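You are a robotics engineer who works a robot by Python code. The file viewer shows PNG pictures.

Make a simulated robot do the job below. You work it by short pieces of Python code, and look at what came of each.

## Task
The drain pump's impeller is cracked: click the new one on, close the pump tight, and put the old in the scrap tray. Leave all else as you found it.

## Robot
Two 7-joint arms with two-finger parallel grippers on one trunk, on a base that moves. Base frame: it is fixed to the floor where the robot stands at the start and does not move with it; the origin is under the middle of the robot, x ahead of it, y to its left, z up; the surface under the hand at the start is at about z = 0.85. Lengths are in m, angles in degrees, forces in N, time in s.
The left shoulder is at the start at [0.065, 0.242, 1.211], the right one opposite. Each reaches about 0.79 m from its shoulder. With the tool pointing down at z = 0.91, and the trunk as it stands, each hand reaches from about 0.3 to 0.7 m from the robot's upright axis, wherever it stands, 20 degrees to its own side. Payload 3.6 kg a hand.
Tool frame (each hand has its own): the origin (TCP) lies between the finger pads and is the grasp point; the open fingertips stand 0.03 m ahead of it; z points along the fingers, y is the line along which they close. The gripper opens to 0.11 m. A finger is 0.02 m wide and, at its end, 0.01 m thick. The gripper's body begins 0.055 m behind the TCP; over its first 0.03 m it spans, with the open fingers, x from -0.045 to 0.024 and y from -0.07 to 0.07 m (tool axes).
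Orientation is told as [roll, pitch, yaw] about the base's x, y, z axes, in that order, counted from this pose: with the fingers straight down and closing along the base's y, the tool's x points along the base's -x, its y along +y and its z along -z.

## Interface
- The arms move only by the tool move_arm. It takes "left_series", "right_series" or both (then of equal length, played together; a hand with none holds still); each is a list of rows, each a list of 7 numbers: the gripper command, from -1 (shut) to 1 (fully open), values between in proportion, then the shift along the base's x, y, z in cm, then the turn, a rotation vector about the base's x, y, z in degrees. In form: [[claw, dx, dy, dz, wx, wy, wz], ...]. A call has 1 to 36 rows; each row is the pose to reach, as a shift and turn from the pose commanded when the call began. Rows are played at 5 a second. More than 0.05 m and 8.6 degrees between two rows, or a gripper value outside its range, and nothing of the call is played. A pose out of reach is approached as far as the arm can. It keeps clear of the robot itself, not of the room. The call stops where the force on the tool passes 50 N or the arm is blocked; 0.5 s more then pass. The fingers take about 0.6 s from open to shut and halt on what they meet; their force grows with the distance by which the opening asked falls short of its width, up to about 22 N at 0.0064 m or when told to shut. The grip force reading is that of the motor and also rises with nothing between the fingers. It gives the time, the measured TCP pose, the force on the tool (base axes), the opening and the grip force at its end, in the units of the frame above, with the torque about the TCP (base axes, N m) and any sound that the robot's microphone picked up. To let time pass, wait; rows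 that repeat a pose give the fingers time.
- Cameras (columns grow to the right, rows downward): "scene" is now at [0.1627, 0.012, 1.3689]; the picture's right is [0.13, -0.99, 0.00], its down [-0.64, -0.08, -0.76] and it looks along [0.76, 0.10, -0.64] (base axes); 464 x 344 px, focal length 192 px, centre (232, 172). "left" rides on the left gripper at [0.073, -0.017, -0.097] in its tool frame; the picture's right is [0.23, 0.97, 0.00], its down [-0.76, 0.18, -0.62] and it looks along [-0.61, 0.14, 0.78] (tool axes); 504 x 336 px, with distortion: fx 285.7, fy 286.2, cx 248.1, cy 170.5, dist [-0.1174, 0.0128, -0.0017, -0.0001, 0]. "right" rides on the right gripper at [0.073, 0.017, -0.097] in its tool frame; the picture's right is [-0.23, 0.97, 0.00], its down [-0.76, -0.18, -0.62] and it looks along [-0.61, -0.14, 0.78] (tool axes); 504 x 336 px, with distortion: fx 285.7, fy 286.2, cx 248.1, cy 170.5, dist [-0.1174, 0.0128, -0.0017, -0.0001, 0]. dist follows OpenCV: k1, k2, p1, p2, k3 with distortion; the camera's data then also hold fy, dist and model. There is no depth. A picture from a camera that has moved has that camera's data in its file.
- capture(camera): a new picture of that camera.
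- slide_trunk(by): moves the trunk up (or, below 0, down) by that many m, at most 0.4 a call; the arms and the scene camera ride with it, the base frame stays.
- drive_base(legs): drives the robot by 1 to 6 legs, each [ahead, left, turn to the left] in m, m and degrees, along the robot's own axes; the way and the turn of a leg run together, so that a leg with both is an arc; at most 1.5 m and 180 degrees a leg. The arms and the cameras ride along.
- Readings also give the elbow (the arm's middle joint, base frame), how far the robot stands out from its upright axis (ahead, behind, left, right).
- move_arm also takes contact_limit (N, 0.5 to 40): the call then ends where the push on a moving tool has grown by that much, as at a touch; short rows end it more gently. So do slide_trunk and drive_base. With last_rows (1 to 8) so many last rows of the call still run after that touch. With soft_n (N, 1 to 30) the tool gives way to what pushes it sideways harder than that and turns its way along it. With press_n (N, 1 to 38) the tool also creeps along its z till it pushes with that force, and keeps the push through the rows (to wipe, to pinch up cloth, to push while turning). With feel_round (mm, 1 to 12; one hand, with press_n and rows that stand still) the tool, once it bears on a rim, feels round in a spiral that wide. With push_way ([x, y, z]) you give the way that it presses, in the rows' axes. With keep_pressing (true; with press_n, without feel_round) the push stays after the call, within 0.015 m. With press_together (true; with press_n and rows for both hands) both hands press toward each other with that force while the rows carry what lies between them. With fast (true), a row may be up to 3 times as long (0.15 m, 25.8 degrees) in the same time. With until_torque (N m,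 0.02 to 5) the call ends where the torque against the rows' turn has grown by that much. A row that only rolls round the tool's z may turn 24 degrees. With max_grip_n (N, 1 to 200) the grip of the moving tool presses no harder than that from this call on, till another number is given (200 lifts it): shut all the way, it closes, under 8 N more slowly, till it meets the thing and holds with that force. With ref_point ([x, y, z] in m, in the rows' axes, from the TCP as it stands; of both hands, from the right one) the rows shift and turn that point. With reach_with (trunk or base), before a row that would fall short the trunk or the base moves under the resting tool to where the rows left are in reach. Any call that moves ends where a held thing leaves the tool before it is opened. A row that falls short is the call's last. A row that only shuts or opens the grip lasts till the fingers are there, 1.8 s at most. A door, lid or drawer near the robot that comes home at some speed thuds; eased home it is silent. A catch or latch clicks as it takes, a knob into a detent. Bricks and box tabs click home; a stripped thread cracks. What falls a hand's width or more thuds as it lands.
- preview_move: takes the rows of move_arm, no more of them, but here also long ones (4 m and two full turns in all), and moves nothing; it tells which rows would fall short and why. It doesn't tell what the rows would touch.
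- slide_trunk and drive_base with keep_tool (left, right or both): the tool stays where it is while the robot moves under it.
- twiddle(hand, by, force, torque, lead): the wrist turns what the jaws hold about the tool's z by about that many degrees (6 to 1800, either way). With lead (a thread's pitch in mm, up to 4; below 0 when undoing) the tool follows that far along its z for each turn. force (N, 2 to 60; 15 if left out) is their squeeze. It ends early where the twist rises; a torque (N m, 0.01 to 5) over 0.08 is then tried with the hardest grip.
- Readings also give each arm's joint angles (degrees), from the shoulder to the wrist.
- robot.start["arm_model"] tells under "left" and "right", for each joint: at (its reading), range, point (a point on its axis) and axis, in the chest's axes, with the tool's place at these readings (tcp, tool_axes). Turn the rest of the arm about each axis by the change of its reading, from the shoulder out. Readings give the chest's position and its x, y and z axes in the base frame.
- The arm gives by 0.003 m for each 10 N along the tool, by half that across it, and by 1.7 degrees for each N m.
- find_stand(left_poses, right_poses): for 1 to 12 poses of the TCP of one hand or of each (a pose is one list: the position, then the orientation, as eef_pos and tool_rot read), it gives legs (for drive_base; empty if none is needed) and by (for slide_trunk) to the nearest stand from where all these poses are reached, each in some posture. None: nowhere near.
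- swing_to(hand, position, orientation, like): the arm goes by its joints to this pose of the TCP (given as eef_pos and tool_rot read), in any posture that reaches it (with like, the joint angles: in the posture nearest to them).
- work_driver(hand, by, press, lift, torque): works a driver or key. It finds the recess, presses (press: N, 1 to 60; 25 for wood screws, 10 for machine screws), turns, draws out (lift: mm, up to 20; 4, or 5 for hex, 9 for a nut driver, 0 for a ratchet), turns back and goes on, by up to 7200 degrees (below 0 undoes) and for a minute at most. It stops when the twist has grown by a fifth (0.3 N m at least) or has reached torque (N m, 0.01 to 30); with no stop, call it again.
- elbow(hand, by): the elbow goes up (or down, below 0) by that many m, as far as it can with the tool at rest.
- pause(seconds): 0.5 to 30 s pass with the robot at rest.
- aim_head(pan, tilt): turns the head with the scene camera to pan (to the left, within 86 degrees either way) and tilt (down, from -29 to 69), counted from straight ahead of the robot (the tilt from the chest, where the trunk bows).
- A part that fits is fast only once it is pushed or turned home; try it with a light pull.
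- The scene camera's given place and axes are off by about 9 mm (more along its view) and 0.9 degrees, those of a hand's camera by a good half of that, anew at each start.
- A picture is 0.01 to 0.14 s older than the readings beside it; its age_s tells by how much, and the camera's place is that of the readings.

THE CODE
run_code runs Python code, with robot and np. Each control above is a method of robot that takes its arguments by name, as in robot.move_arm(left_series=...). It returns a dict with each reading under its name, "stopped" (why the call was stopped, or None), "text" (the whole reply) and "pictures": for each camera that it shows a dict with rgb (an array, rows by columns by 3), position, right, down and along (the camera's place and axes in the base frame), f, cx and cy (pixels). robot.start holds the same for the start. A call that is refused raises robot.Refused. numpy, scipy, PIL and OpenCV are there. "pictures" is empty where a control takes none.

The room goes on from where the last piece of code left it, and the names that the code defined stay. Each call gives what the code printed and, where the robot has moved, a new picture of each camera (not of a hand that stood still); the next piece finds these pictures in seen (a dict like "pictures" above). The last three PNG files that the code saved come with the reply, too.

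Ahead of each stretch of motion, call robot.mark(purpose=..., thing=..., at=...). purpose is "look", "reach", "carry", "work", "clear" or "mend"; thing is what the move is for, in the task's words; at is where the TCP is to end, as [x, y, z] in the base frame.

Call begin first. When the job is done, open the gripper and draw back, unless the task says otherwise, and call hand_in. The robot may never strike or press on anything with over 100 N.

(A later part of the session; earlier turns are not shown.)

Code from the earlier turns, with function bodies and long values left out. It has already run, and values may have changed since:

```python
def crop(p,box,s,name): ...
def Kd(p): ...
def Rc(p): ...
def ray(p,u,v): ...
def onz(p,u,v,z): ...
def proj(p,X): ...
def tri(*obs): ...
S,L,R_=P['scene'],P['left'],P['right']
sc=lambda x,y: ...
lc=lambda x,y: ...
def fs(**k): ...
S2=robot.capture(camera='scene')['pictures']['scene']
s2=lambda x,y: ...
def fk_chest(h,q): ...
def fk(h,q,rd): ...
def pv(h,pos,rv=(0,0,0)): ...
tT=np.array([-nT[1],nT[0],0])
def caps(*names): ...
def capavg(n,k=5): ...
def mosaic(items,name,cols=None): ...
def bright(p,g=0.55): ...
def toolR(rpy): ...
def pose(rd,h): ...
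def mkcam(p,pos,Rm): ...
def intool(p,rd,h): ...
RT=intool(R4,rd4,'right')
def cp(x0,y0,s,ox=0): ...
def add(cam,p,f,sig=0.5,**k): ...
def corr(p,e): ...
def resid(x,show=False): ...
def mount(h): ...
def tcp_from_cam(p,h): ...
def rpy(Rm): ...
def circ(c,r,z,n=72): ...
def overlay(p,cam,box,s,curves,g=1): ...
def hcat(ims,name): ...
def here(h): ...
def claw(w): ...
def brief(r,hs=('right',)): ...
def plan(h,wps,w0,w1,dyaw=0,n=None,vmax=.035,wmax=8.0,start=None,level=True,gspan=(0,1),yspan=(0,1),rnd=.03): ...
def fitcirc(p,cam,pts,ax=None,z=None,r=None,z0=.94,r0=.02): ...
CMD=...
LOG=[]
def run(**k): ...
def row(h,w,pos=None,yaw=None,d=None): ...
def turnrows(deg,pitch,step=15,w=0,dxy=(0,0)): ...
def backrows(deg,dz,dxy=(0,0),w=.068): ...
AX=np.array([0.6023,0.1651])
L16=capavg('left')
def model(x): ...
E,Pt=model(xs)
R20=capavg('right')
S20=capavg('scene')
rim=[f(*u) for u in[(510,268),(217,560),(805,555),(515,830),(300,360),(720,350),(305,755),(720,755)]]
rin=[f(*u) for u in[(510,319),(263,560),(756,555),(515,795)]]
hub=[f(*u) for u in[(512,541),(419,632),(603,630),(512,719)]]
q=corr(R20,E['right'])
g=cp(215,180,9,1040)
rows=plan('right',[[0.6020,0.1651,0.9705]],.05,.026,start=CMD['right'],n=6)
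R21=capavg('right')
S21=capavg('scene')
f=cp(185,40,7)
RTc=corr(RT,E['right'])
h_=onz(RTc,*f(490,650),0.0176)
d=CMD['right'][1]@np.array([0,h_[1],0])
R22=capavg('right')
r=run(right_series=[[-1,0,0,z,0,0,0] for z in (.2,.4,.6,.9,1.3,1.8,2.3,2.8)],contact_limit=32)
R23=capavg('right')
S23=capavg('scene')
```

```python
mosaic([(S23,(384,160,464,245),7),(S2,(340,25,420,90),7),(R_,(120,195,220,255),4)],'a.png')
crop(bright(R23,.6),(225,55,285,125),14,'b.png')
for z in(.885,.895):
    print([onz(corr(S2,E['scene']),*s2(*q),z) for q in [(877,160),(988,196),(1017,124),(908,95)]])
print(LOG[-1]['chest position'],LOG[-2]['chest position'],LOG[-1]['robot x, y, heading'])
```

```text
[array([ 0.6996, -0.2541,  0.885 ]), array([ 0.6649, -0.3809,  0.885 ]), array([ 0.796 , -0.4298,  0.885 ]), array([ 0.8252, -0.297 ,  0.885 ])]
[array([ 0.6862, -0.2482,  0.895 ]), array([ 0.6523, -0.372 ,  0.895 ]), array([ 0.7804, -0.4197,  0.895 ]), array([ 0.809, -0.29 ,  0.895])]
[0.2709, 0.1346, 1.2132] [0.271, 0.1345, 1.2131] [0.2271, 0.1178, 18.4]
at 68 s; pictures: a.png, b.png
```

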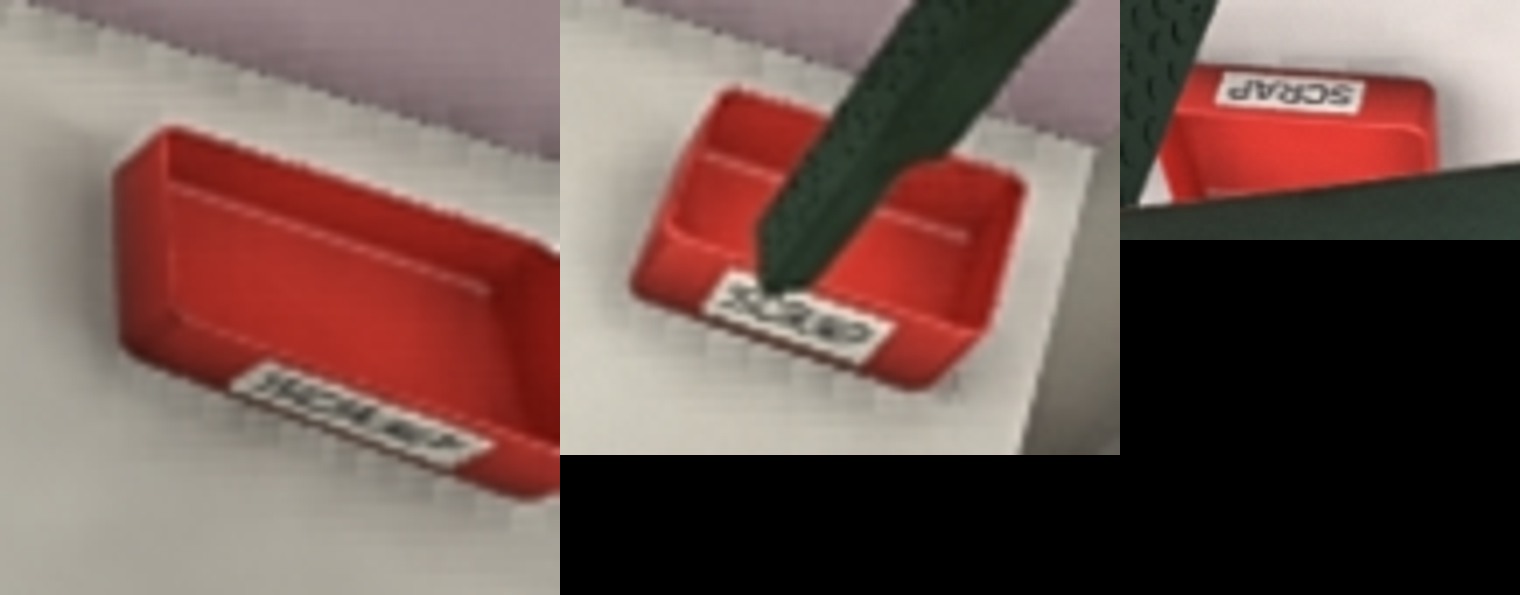

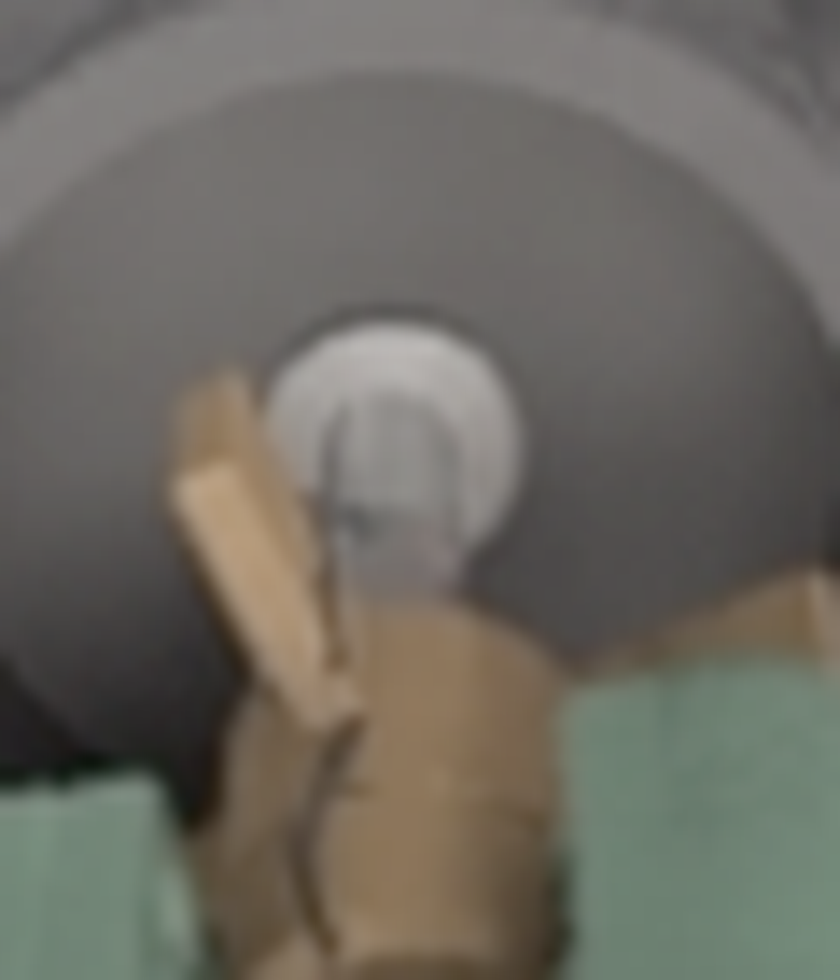

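```python
a=cp(384,160,7);b=cp(340,25,7,560);Sa=corr(S23,E['scene']);Sb=corr(S2,E['scene'])
print(tri((Sa,*a(168,125)),(Sb,*b(728,86))),tri((Sa,*a(178,315)),(Sb,*b(668,222))))
T=np.array([onz(Sb,*b(*u),.898) for u in[(728,86),(668,222),(980,332),(1026,178)]]);print(T,T.mean(0))
print('imp top',tri((corr(L16,E['left']),*cp(0,125,12)(28,412)),(corr(S20,E['scene']),*cp(283,137,20,540)(860,245)),(Sb,*cp(254,4,16,1140)(1398,175))))
TRAY=T.mean(0)[:2]+0.015*tT[:2]
rows=plan('right',[[0.63,0.08,1.005],[*TRAY,0.995],[*TRAY,0.912]],0,0,dyaw=13,start=CMD['right'],rnd=.05,vmax=.042)
print(len(rows),robot.preview_move(right_series=rows)['text'])
```

```text
(array([ 0.823 , -0.2972,  0.8891]), [0.0003, 0.0003]) (array([ 0.7198, -0.2625,  0.8941]), [0.0007, 0.0007])
[[ 0.8079 -0.2906  0.898 ]
 [ 0.7154 -0.2609  0.898 ]
 [ 0.6748 -0.3854  0.898 ]
 [ 0.7719 -0.4156  0.898 ]] [ 0.7425 -0.3381  0.898 ]
imp top (array([0.8985, 0.0155, 0.8778]), [0.0005, 0.0003, 0.0003])
16 every row is in reach
at 68 s; pictures: scene
```

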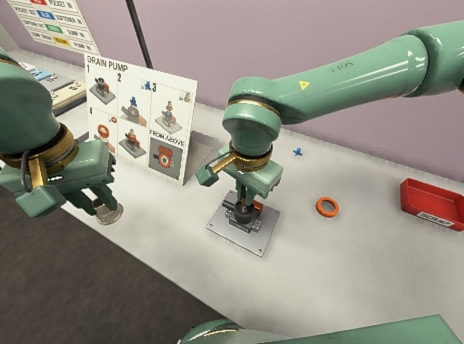

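```python
TRAY=np.array([0.753,-0.332])
rows=plan('right',[[0.63,0.08,1.005],[*TRAY,0.99],[*TRAY,0.907]],0,0,dyaw=13,start=CMD['right'],rnd=.05,vmax=.04)
robot.mark(purpose='carry',thing='the cracked impeller, into the scrap tray',at=[*TRAY,0.898])
r=run(right_series=rows)
if not r['stopped']:
    r=run(right_series=[[-1,0,0,-z,0,0,0] for z in (.3,.5,.7,.9,1.1,1.3,1.5)],contact_limit=3)
R24=capavg('right')
crop(bright(R24,.8),(100,0,420,240),4,'a.png')
```

```text
t 72.8 stopped None
right eef_pos=[0.7558, -0.332, 0.9087] tool_rot=[0.1, 0.1, -17.0] wrist_force=[-0.2, 0.3, -1.0] ft_torque=[0.03, 0.05, -0.01] gripper_width=0.0127 grasp_force=21.6 joint angles=[80.8, 90.2, -94.7, 87.5, -112.3, 81.8, -170.9] elbow=[0.4874, -0.3767, 1.2007]
   right joints allow a turn about the tool's z of : [340.0, 0.0]
  cam [ 0.7539 -0.3319  0.9092] [  0.11  -0.04 -16.91] cmd [ 0.753 -0.332  0.907] [  0.     0.   -17.14]
t 74.5 stopped stopped in row 6 (right hand): the force on the tool changed by as much as was asked; the commanded pose now lies on the row's line, as far along as the tool got
right eef_pos=[0.7544, -0.3319, 0.9005] tool_rot=[0.1, -0.1, -17.0] wrist_force=[0.6, 0.2, 2.2] ft_torque=[0.0, 0.02, 0.03] gripper_width=0.0127 grasp_force=22.4 joint angles=[79.8, 89.7, -95.1, 87.0, -111.5, 79.9, -170.3] elbow=[0.4914, -0.3747, 1.2007]
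   right joints allow a turn about the tool's z of : [340.0, 0.0]
   stopped in row 6 (right hand) : the force on the tool changed by as much as was asked; the commanded pose now lies on the row's line, as far along as the tool got
  cam [ 0.7541 -0.3315  0.9007] [  0.07  -0.03 -16.93] cmd [ 0.753 -0.332  0.892] [  0.     0.   -17.14]
  cmd reset
at 75 s; pictures: scene, right, a.png
```

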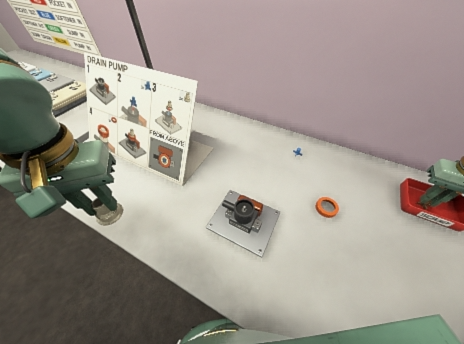

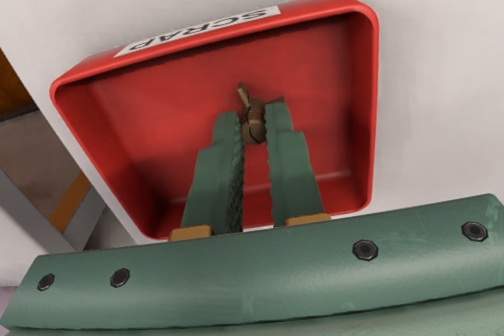

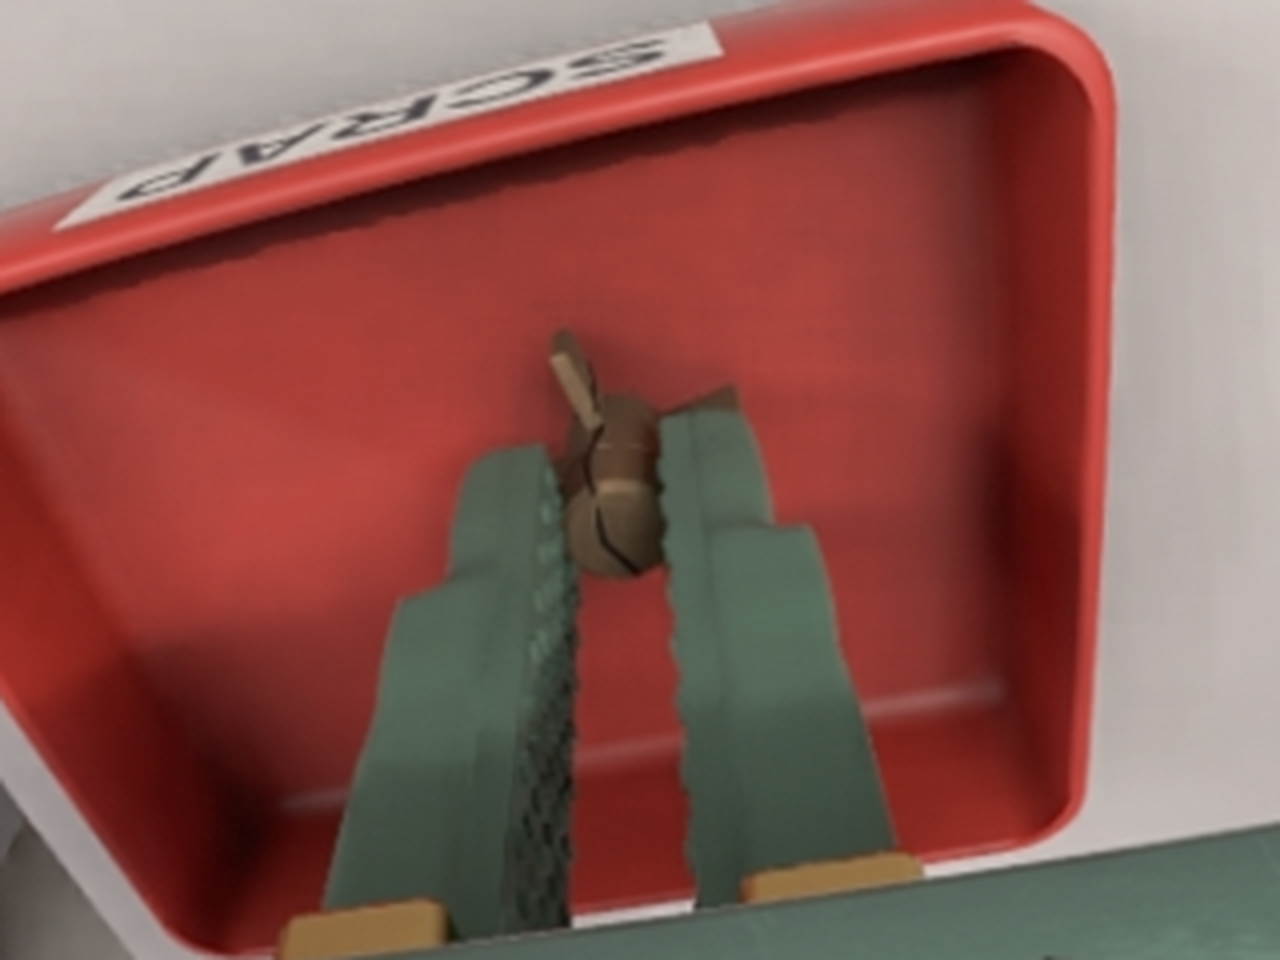

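```python
S24=capavg('scene',8);crop(bright(S24,.6),(220,185,270,235),18,'a.png')
CMD['right']=(np.array([*TRAY,0.9000]),toolR([0,0,-17.14]))
NEW=np.array([0.8985,0.0155])
q=corr(L16,E['left']);f=cp(0,125,12)
V=np.array([onz(q,*f(*u),.854) for u in[(55,160),(255,228),(275,395)]])[:,:2];print(V,np.degrees(np.arctan2(*(V[2]-V[0])[::-1])))
rows=[row('right',.03),row('right',.04)]+plan('right',[[*TRAY,0.975],[0.87,-0.05,0.97],[*NEW,0.94]],.04,.04,dyaw=-13,start=CMD['right'],rnd=.04,vmax=.04,yspan=(0,.3))
print(len(rows),robot.preview_move(right_series=rows+[row('right',.04,[*NEW,0.896],-30.14)])['text'])
```

```text
[[0.8908 0.001 ]
 [0.8841 0.0224]
 [0.9067 0.0299]] 61.17674577206363
16 every row is in reach
at 75 s; pictures: scene, a.png
```

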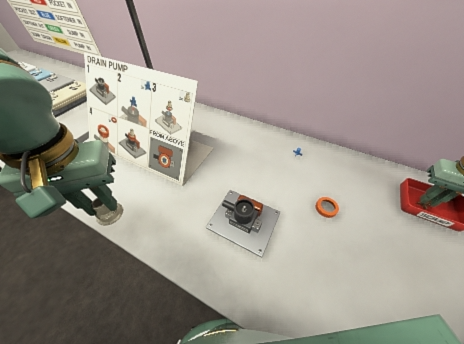

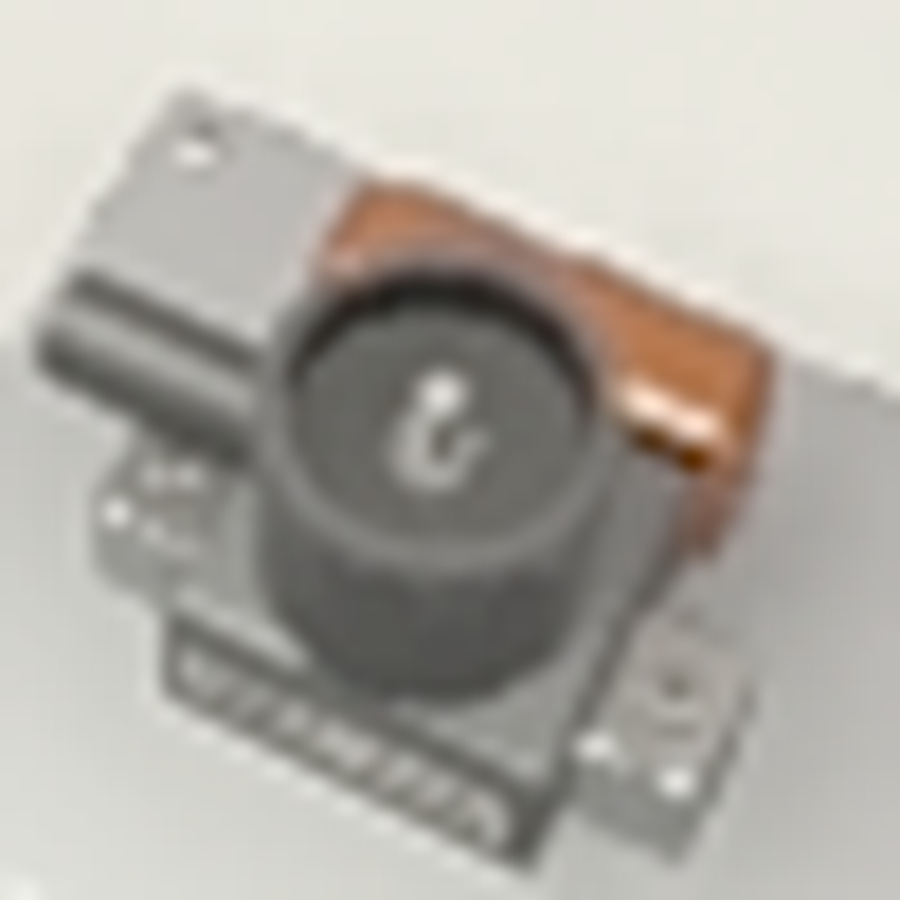

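```python
rows=[row('right',.03),row('right',.04)]+plan('right',[[*TRAY,0.975],[0.87,-0.05,0.97],[*NEW,0.935]],.04,.04,dyaw=-24,start=CMD['right'],rnd=.04,vmax=.04,yspan=(0,.6))
robot.mark(purpose='reach',thing='the new impeller',at=[*NEW,0.896])
r=run(right_series=rows)
R25=capavg('right');S25=capavg('scene');rd25=r
mosaic([(bright(R25,.7),(195,30,315,150),8),(S25,(384,160,464,245),7)],'a.png')
```

```text
t 78.5 stopped None
right eef_pos=[0.8991, 0.0158, 0.9364] tool_rot=[0.1, 0.2, -41.0] wrist_force=[-0.5, 0.3, 0.1] ft_torque=[-0.03, -0.01, 0.0] gripper_width=0.0398 grasp_force=0.1 joint angles=[86.4, 35.7, -86.2, 59.3, -127.0, 100.5, -127.9] elbow=[0.668, -0.1552, 1.1619]
   right joints allow a turn about the tool's z of : [310.0, -50.0]
  cam [0.8973 0.0145 0.9363] [ -0.09   0.21 -40.92] cmd [0.8985 0.0155 0.935 ] [  0.     0.   -41.14]
at 79 s; pictures: scene, right, a.png
```

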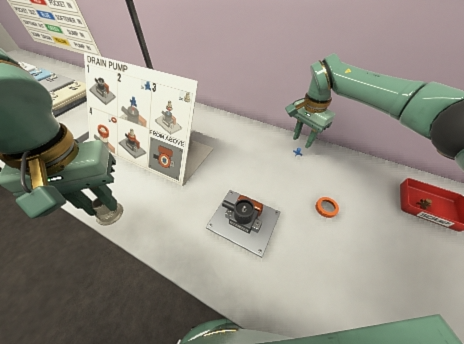

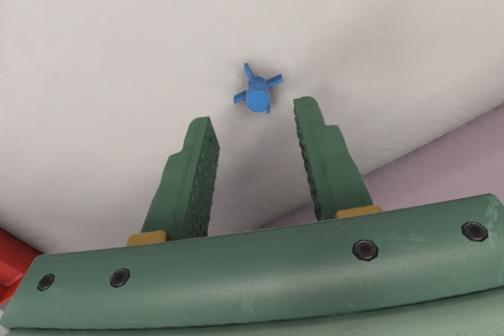

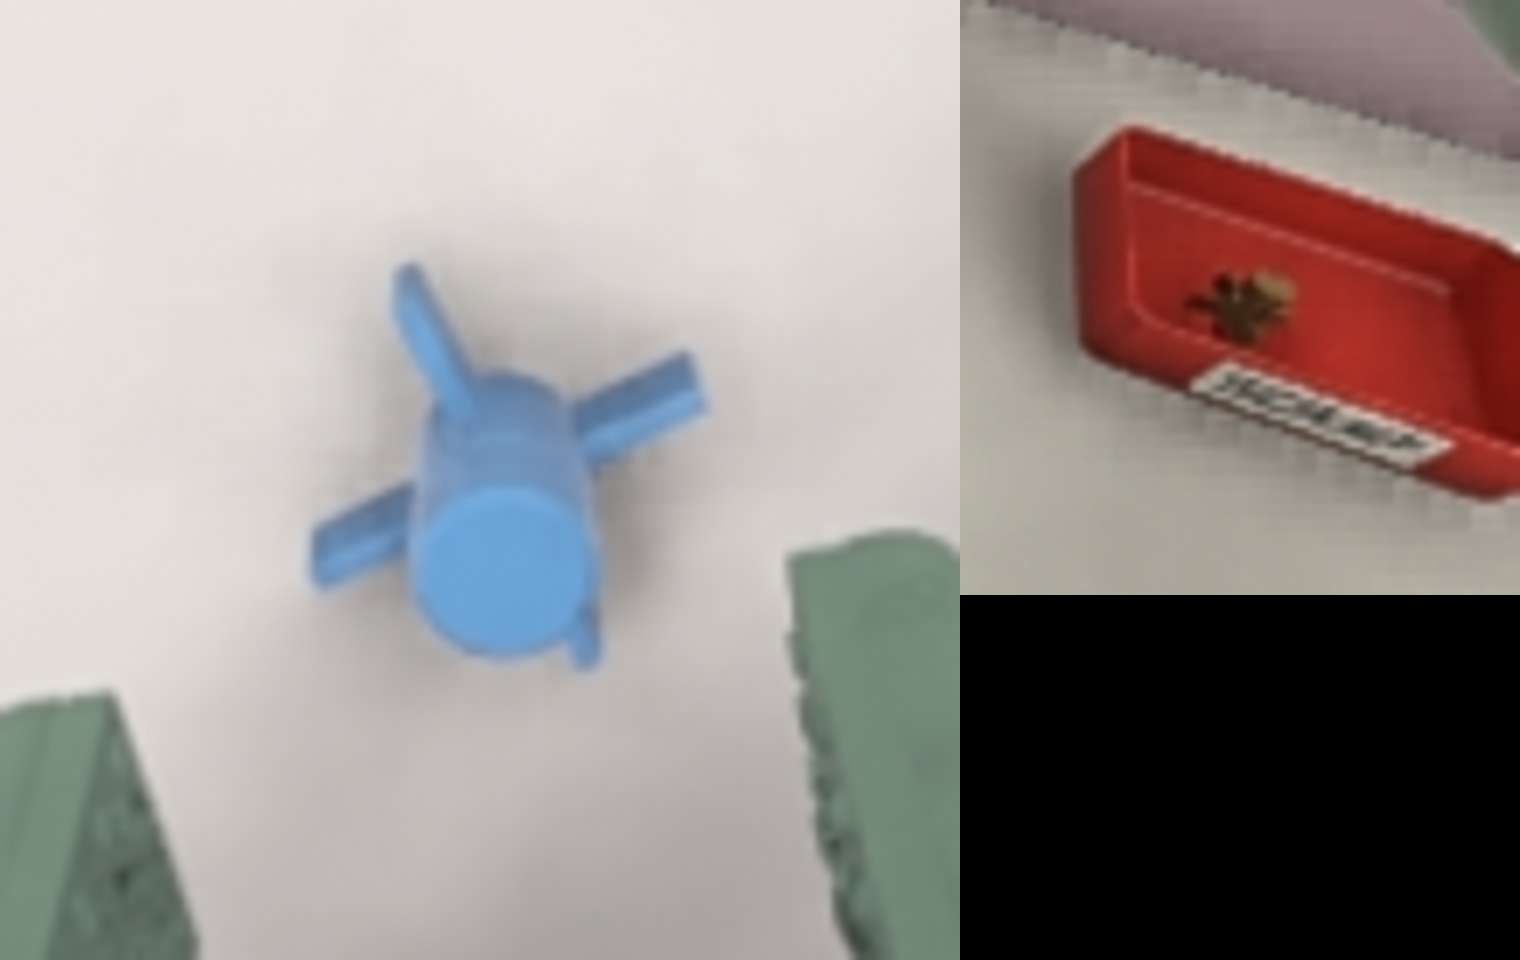

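```python
f=cp(195,30,8);t,Rm=tcp_from_cam(R25,'right')
h_=onz(RTc,*f(505,573),0.9363-0.8785);print(h_,t+Rm@h_)
print(fitcirc(RT,'right',[f(*u) for u in[(505,487),(412,573),(599,573),(505,660)]],r=.0072,z0=.058))
V=np.array([onz(RTc,*f(*u),0.9363-0.862) for u in[(404,300),(705,402),(588,668),(317,582)]])[:,:2];c=V.mean(0)
print(c,np.linalg.norm(V-c,axis=1),np.degrees(np.arctan2(*(V-c).T[::-1])))
d=Rm@np.array([h_[0]-.0008,h_[1],0]);tgt=np.r_[CMD['right'][0][:2]+d[:2],0.8975];print(tgt)
robot.mark(purpose='reach',thing='the new impeller',at=list(tgt))
r=run(right_series=plan('right',[tgt],.04,.026,start=CMD['right'],n=5))
R26=capavg('right')
mosaic([(bright(R21,.7),(195,60,315,170),6.5),(bright(R26,.7),(195,60,315,170),6.5)],'a.png')
```

```text
[-0.0018  0.0018  0.0578] [0.8997 0.0148 0.8785]
(array([-0.0056,  0.0012]), np.float64(0.0655), 0.0072, 0.0)
[-0.0027  0.0018] [0.0173 0.0172 0.017  0.0169] [ -14.0031   76.3319  167.2357 -104.6436]
[0.9016 0.0152 0.8975]
t 79.8 stopped None
right eef_pos=[0.9035, 0.014, 0.8966] tool_rot=[0.0, 0.3, -41.0] wrist_force=[0.5, 0.6, -0.2] ft_torque=[0.0, 0.0, 0.04] gripper_width=0.0272 grasp_force=0.1 joint angles=[82.4, 33.1, -85.8, 53.7, -126.3, 95.6, -128.7] elbow=[0.6637, -0.1362, 1.1432]
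   right joints allow a turn about the tool's z of : [310.0, -40.0]
  cam [0.9018 0.0142 0.8968] [ -0.08   0.21 -41.  ] cmd [0.9016 0.0152 0.8975] [  0.     0.   -41.14]
at 80 s; pictures: scene, right, a.png
```

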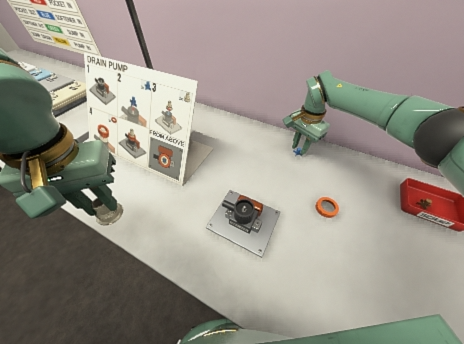

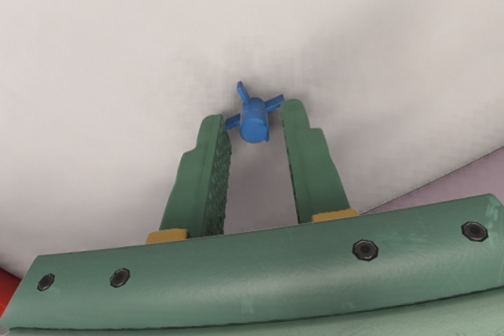

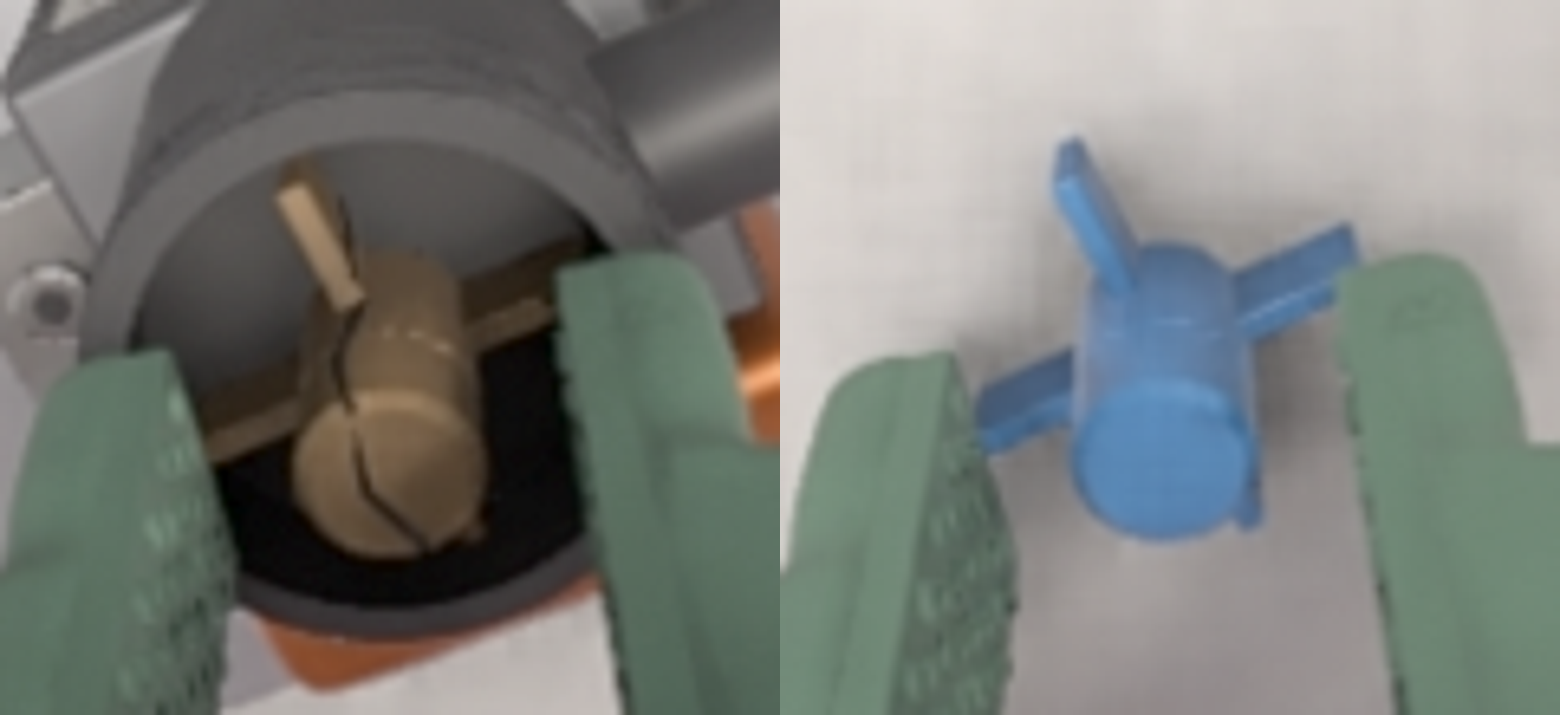

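```python
f=cp(195,60,6.5,780)
print(tri((corr(R25,E['right']),*cp(195,30,8)(505,573)),(corr(R26,E['right']),*f(1165,462)),(corr(L16,E['left']),*cp(0,125,12)(28,412))))
h_=onz(RTc,*f(1165,462),0.0188);print(h_)
d=CMD['right'][1]@np.array([h_[0]-.0010,h_[1]-.0002,0]);print(d)
r=run(right_series=[row('right',.022,d=d),row('right',0,d=d)])
R27=capavg('right')
mosaic([(bright(R22,.7),(195,60,315,170),6.5),(bright(R27,.7),(195,60,315,170),6.5)],'a.png')
```

```text
(array([0.9004, 0.0146, 0.8766]), [0.0005, 0.0005, 0.0001])
[0.0022 0.0001 0.0188]
[-0.001   0.0007  0.    ]
t 80.5 stopped None
right eef_pos=[0.9021, 0.0164, 0.8984] tool_rot=[0.0, 0.3, -41.0] wrist_force=[-0.1, 0.5, 0.8] ft_torque=[-0.02, -0.01, 0.01] gripper_width=0.0129 grasp_force=21.9 joint angles=[82.5, 33.2, -85.8, 54.0, -126.3, 95.6, -128.6] elbow=[0.6685, -0.1448, 1.1422]
   right joints allow a turn about the tool's z of : [310.0, -40.0]
  cam [0.9013 0.0142 0.8973] [ -0.09   0.2  -41.  ] cmd [0.9007 0.0158 0.8975] [  0.     0.   -41.14]
at 81 s; pictures: scene, right, a.png
```

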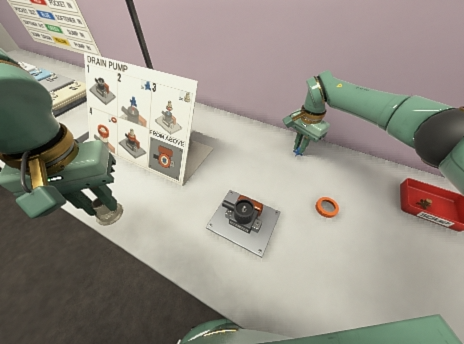

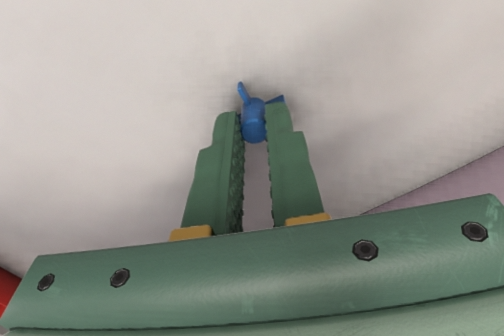

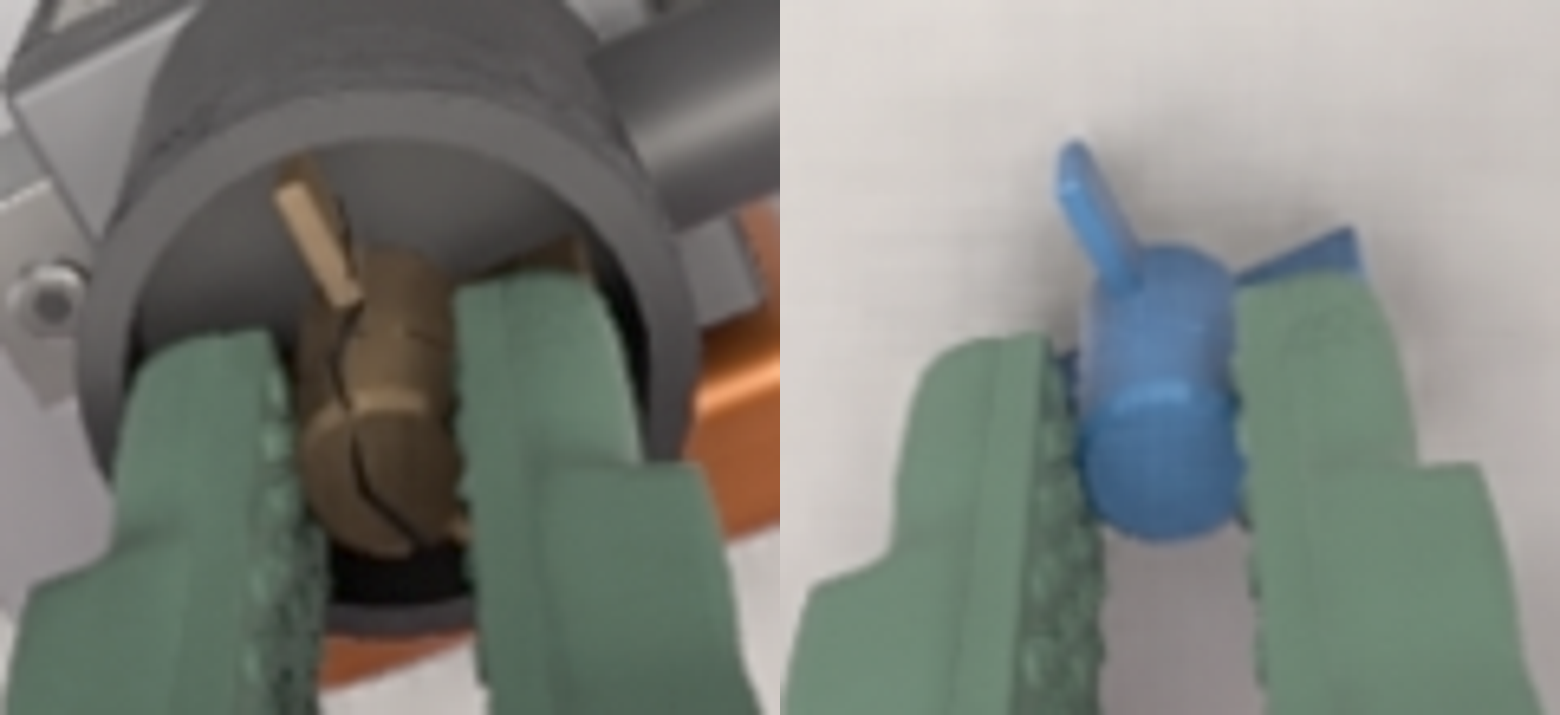

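```python
p0=CMD['right'][0]
rows=plan('right',[[p0[0]-.005,p0[1]+.003,0.98],[0.6022,0.1654,1.035],[0.6022,0.1654,0.993]],0,0,dyaw=10.5,start=CMD['right'],rnd=.05,vmax=.033)
print(len(rows),robot.preview_move(right_series=rows)['text'])
robot.mark(purpose='carry',thing='the new impeller, onto the shaft',at=[0.6022,0.1654,0.972])
r=run(right_series=rows)
R28=capavg('right');S28=capavg('scene')
mosaic([(bright(R22,.7),(100,0,400,180),2.6),(bright(R28,.7),(100,0,400,180),2.6)],'a.png')
mosaic([(bright(R28,.7),(195,40,315,160),8),(bright(S28,.7),(215,180,275,245),9)],'b.png')
```

```text
16 every row is in reach
t 84.1 stopped None
right eef_pos=[0.6036, 0.1648, 0.9941] tool_rot=[0.3, 0.2, -30.6] wrist_force=[-0.6, -0.1, -0.3] ft_torque=[0.02, 0.02, 0.0] gripper_width=0.0129 grasp_force=22.0 joint angles=[86.6, 28.8, -84.4, 120.9, -136.6, 116.4, -78.5] elbow=[0.6717, -0.1166, 1.1609]
   right joints allow a turn about the tool's z of : [270.0, -110.0]
  cam [0.6024 0.1637 0.9943] [  0.25   0.2  -30.64] cmd [0.6022 0.1654 0.993 ] [  0.     0.   -30.64]
at 84 s; pictures: scene, right, a.png, b.png
```

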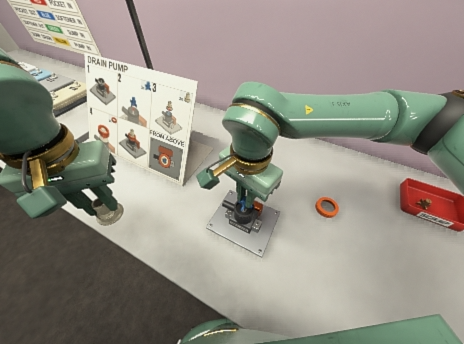

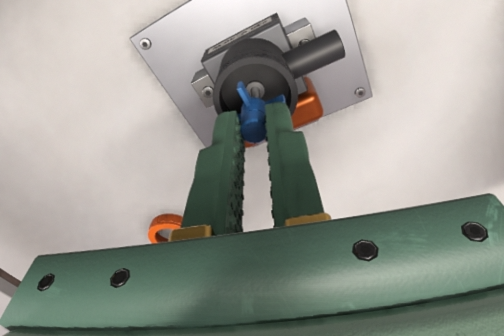

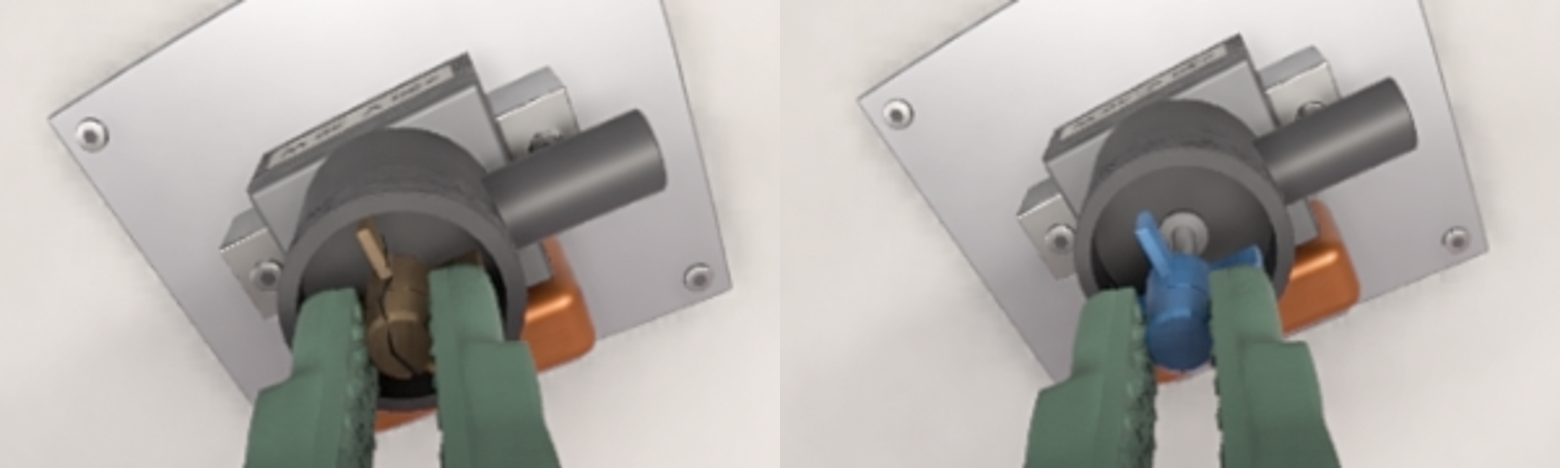

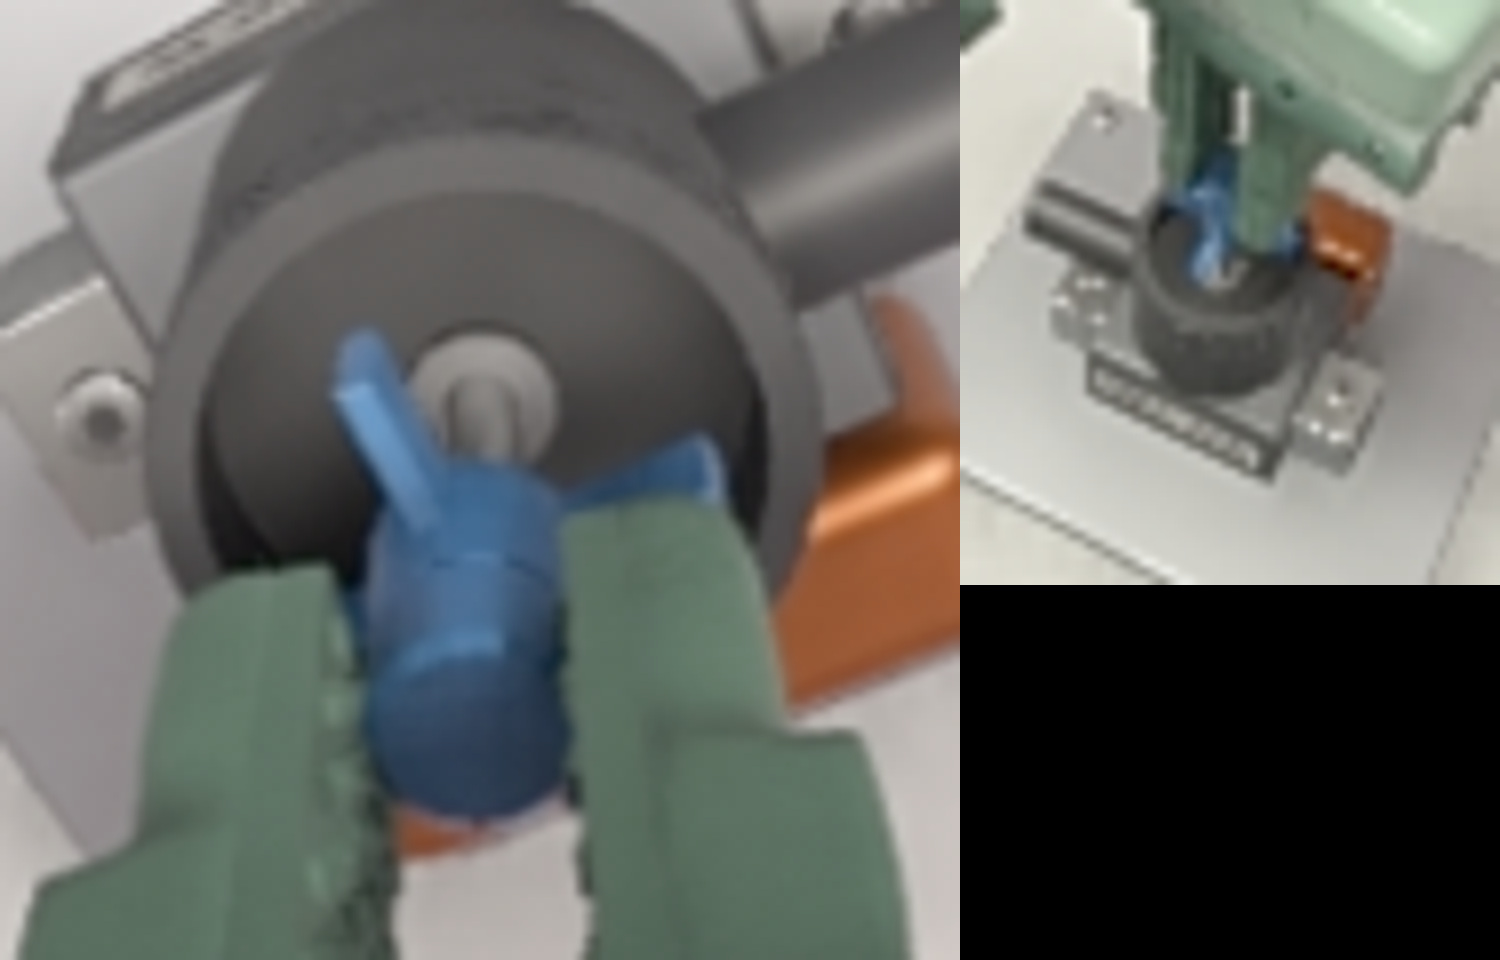

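```python
from scipy.ndimage import map_coordinates,gaussian_filter
def edgefit(p,cam,circles,c0,span=.003):
    # circles: (r,z,angle0,angle1,sign): best xy of the axis by radial gradient
    q=corr(p,E[cam]);g=gaussian_filter(bright(p,.6).astype(float).mean(2),.6);best=[]
    for dx in np.arange(-span,span+1e-9,.0001):
        for dy in np.arange(-span,span+1e-9,.0001):
            s=0
            for r_,z,a0,a1,sg in circles:
                a=np.radians(np.linspace(a0,a1,40));u=np.c_[np.cos(a),np.sin(a)]
                P_=np.vstack([np.c_[c0+[dx,dy]+u*(r_+e),np.full(40,z)] for e in(.0005,-.0005)])
                uv=proj(q,P_);v=map_coordinates(g,uv.T[::-1],order=1);s+=sg*np.clip(v[:40]-v[40:],-25,25).mean()
            best.append((s,dx,dy))
    s,dx,dy=max(best);return c0+[dx,dy],s
for p in(R20,R22,R23,R28):
    t,Rm=tcp_from_cam(p,'right');a=rpy(Rm)[2]+180-13
    c,s=edgefit(p,'right',[(.0203,.9395,a-85,a-30,1),(.0203,.9395,a-30,a+30,1),(.0203,.9395,a+30,a+85,1)],AX)
    print(c,round(s,1),'tcp',t,'axis in tool',Rm.T@(np.r_[c,.9395]-t))
f=cp(195,40,8)
print('new hub',onz(RTc,*f(472,730),.0198),'old hub',onz(RTc,*cp(195,60,6.5)(386,474),.018))
```

```text
[0.6021 0.1652] 60.8 tcp [0.6028 0.1651 1.0245] axis in tool [ 0.0007 -0.0003  0.085 ]
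[0.6013 0.1661] 63.1 tcp [0.6025 0.1654 0.9704] axis in tool [0.0013 0.0001 0.0309]
[0.6031 0.1655] 52.5 tcp [0.605  0.1652 1.0006] axis in tool [ 0.0018 -0.0007  0.0611]
[0.6013 0.1655] 54.8 tcp [0.6024 0.1637 0.9943] axis in tool [0.0016 0.0007 0.0548]
new hub [ 0.0015 -0.0002  0.0198] old hub [0.0016 0.     0.018 ]
at 84 s; pictures: none, as the robot has not moved
```

```python
robot.mark(purpose='work',thing='the new impeller (click onto the shaft)',at=[0.6023,0.1662,0.972])
r=run(right_series=[[-1,.01,.08,-z,0,0,0] for z in (.2,.5,.8,1.1,1.4,1.7,1.9,2.1,2.3,2.5)],contact_limit=6)
R29=capavg('right');S29=capavg('scene')
mosaic([(bright(R22,.7),(195,40,315,170),6.5),(bright(R29,.7),(195,40,315,170),6.5)],'a.png')
```

```text
t 86.8 stopped stopped in row 10 (right hand): the force on the tool changed by as much as was asked; the commanded pose now lies on the row's line, as far along as the tool got
right eef_pos=[0.6026, 0.1657, 0.9724] tool_rot=[0.2, 0.3, -30.6] wrist_force=[-0.4, 0.1, -1.0] ft_torque=[-0.06, 0.05, 0.0] gripper_width=0.0129 grasp_force=21.8 joint angles=[84.3, 28.6, -86.4, 120.0, -138.4, 113.8, -77.8] elbow=[0.6696, -0.1178, 1.1491]
   right joints allow a turn about the tool's z of : [270.0, -110.0]
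   heard : snap
   stopped in row 10 (right hand) : the force on the tool changed by as much as was asked; the commanded pose now lies on the row's line, as far along as the tool got
  cam [0.6022 0.1647 0.9721] [  0.09   0.24 -30.69] cmd [0.6023 0.1662 0.968 ] [  0.     0.   -30.64]
  cmd reset
at 87 s; pictures: scene, right, a.png
```

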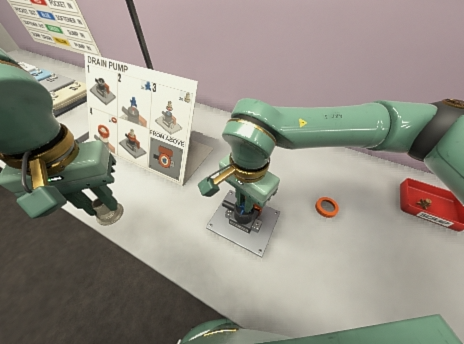

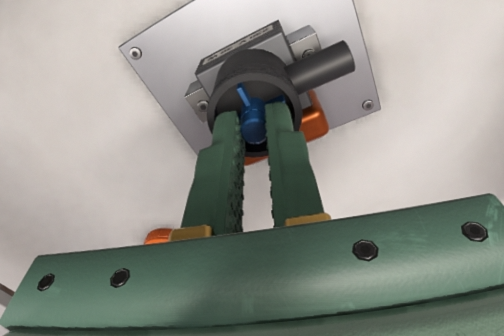

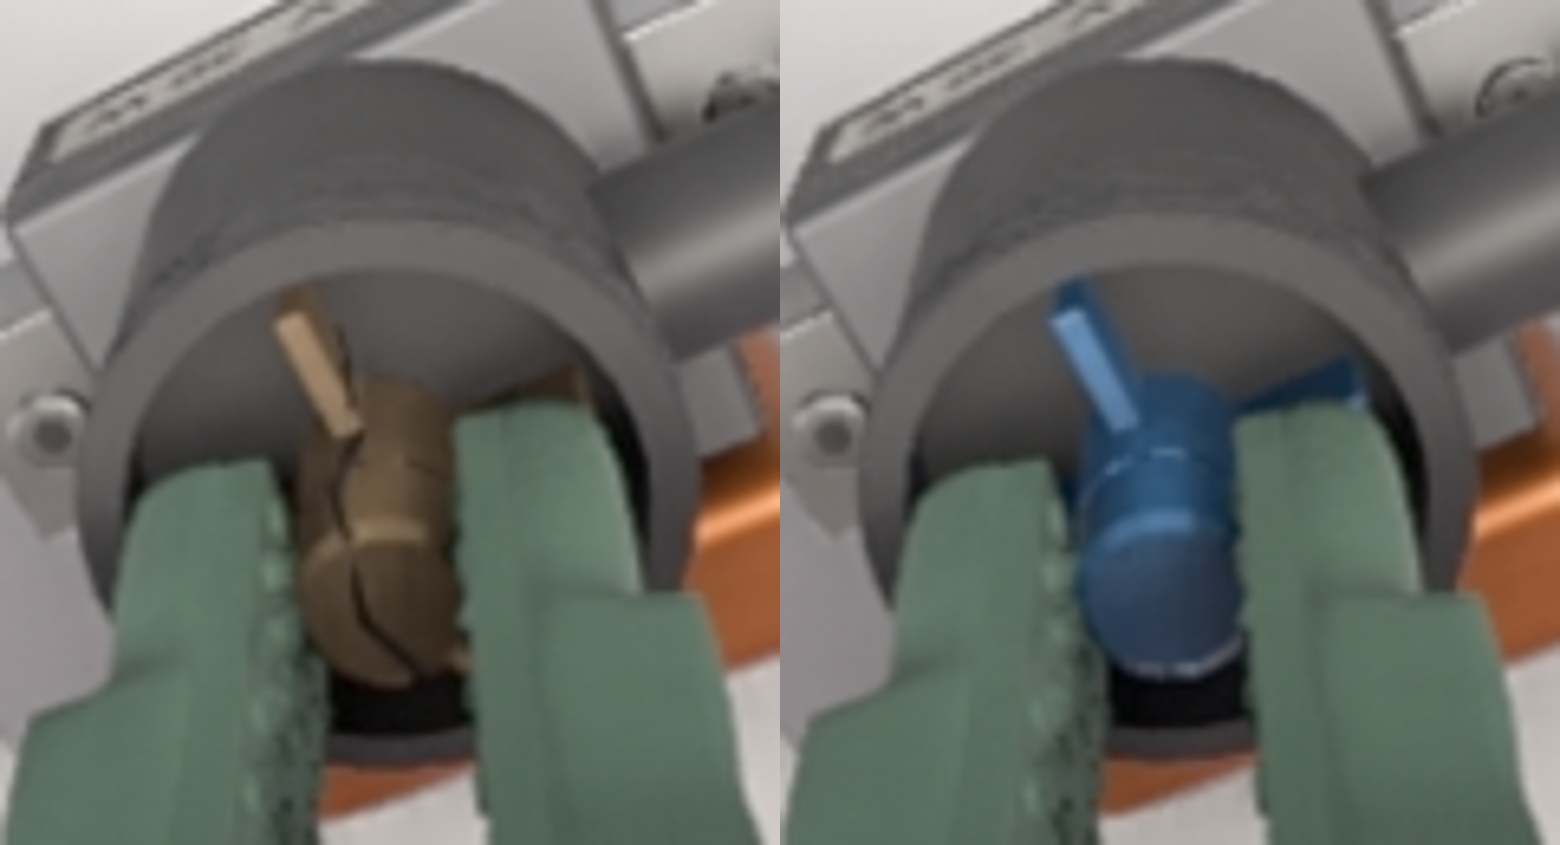

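```python
CMD['right']=(np.array([0.6023,0.1662,0.9722]),toolR([0,0,-30.64]))
r=run(right_series=[[-1,0,0,-z,0,0,0] for z in (.2,.4)])
R30=capavg('right')
r=run(right_series=[[-1,0,0,z,0,0,0] for z in (.25,.42,.52)])
R31=capavg('right')
mosaic([(bright(R30,.7),(195,40,315,170),6.5),(bright(R31,.7),(195,40,315,170),6.5)],'a.png')
```

```text
t 87.3 stopped None
right eef_pos=[0.6026, 0.1657, 0.9723] tool_rot=[0.2, 0.3, -30.6] wrist_force=[-1.3, -1.5, 9.2] ft_torque=[-0.05, 0.09, -0.04] gripper_width=0.0129 grasp_force=21.8 joint angles=[84.3, 28.6, -86.4, 119.9, -138.4, 113.8, -77.8] elbow=[0.6696, -0.1178, 1.1491]
   right joints allow a turn about the tool's z of : [270.0, -110.0]
  cam [0.6022 0.1647 0.9721] [  0.11   0.22 -30.69] cmd [0.6023 0.1662 0.9682] [  0.     0.   -30.64]
t 88.0 stopped None
right eef_pos=[0.6026, 0.1658, 0.9724] tool_rot=[-0.1, 0.3, -30.7] wrist_force=[-1.9, -2.1, -5.6] ft_torque=[-0.04, 0.06, 0.01] gripper_width=0.0129 grasp_force=22.0 joint angles=[84.5, 28.5, -86.5, 119.8, -138.3, 113.9, -77.8] elbow=[0.672, -0.1152, 1.1496]
   right joints allow a turn about the tool's z of : [270.0, -110.0]
  cam [0.6025 0.1664 0.9717] [  0.07   0.19 -30.65] cmd [0.6023 0.1662 0.9734] [  0.     0.   -30.64]
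at 88 s; pictures: scene, a.png
```

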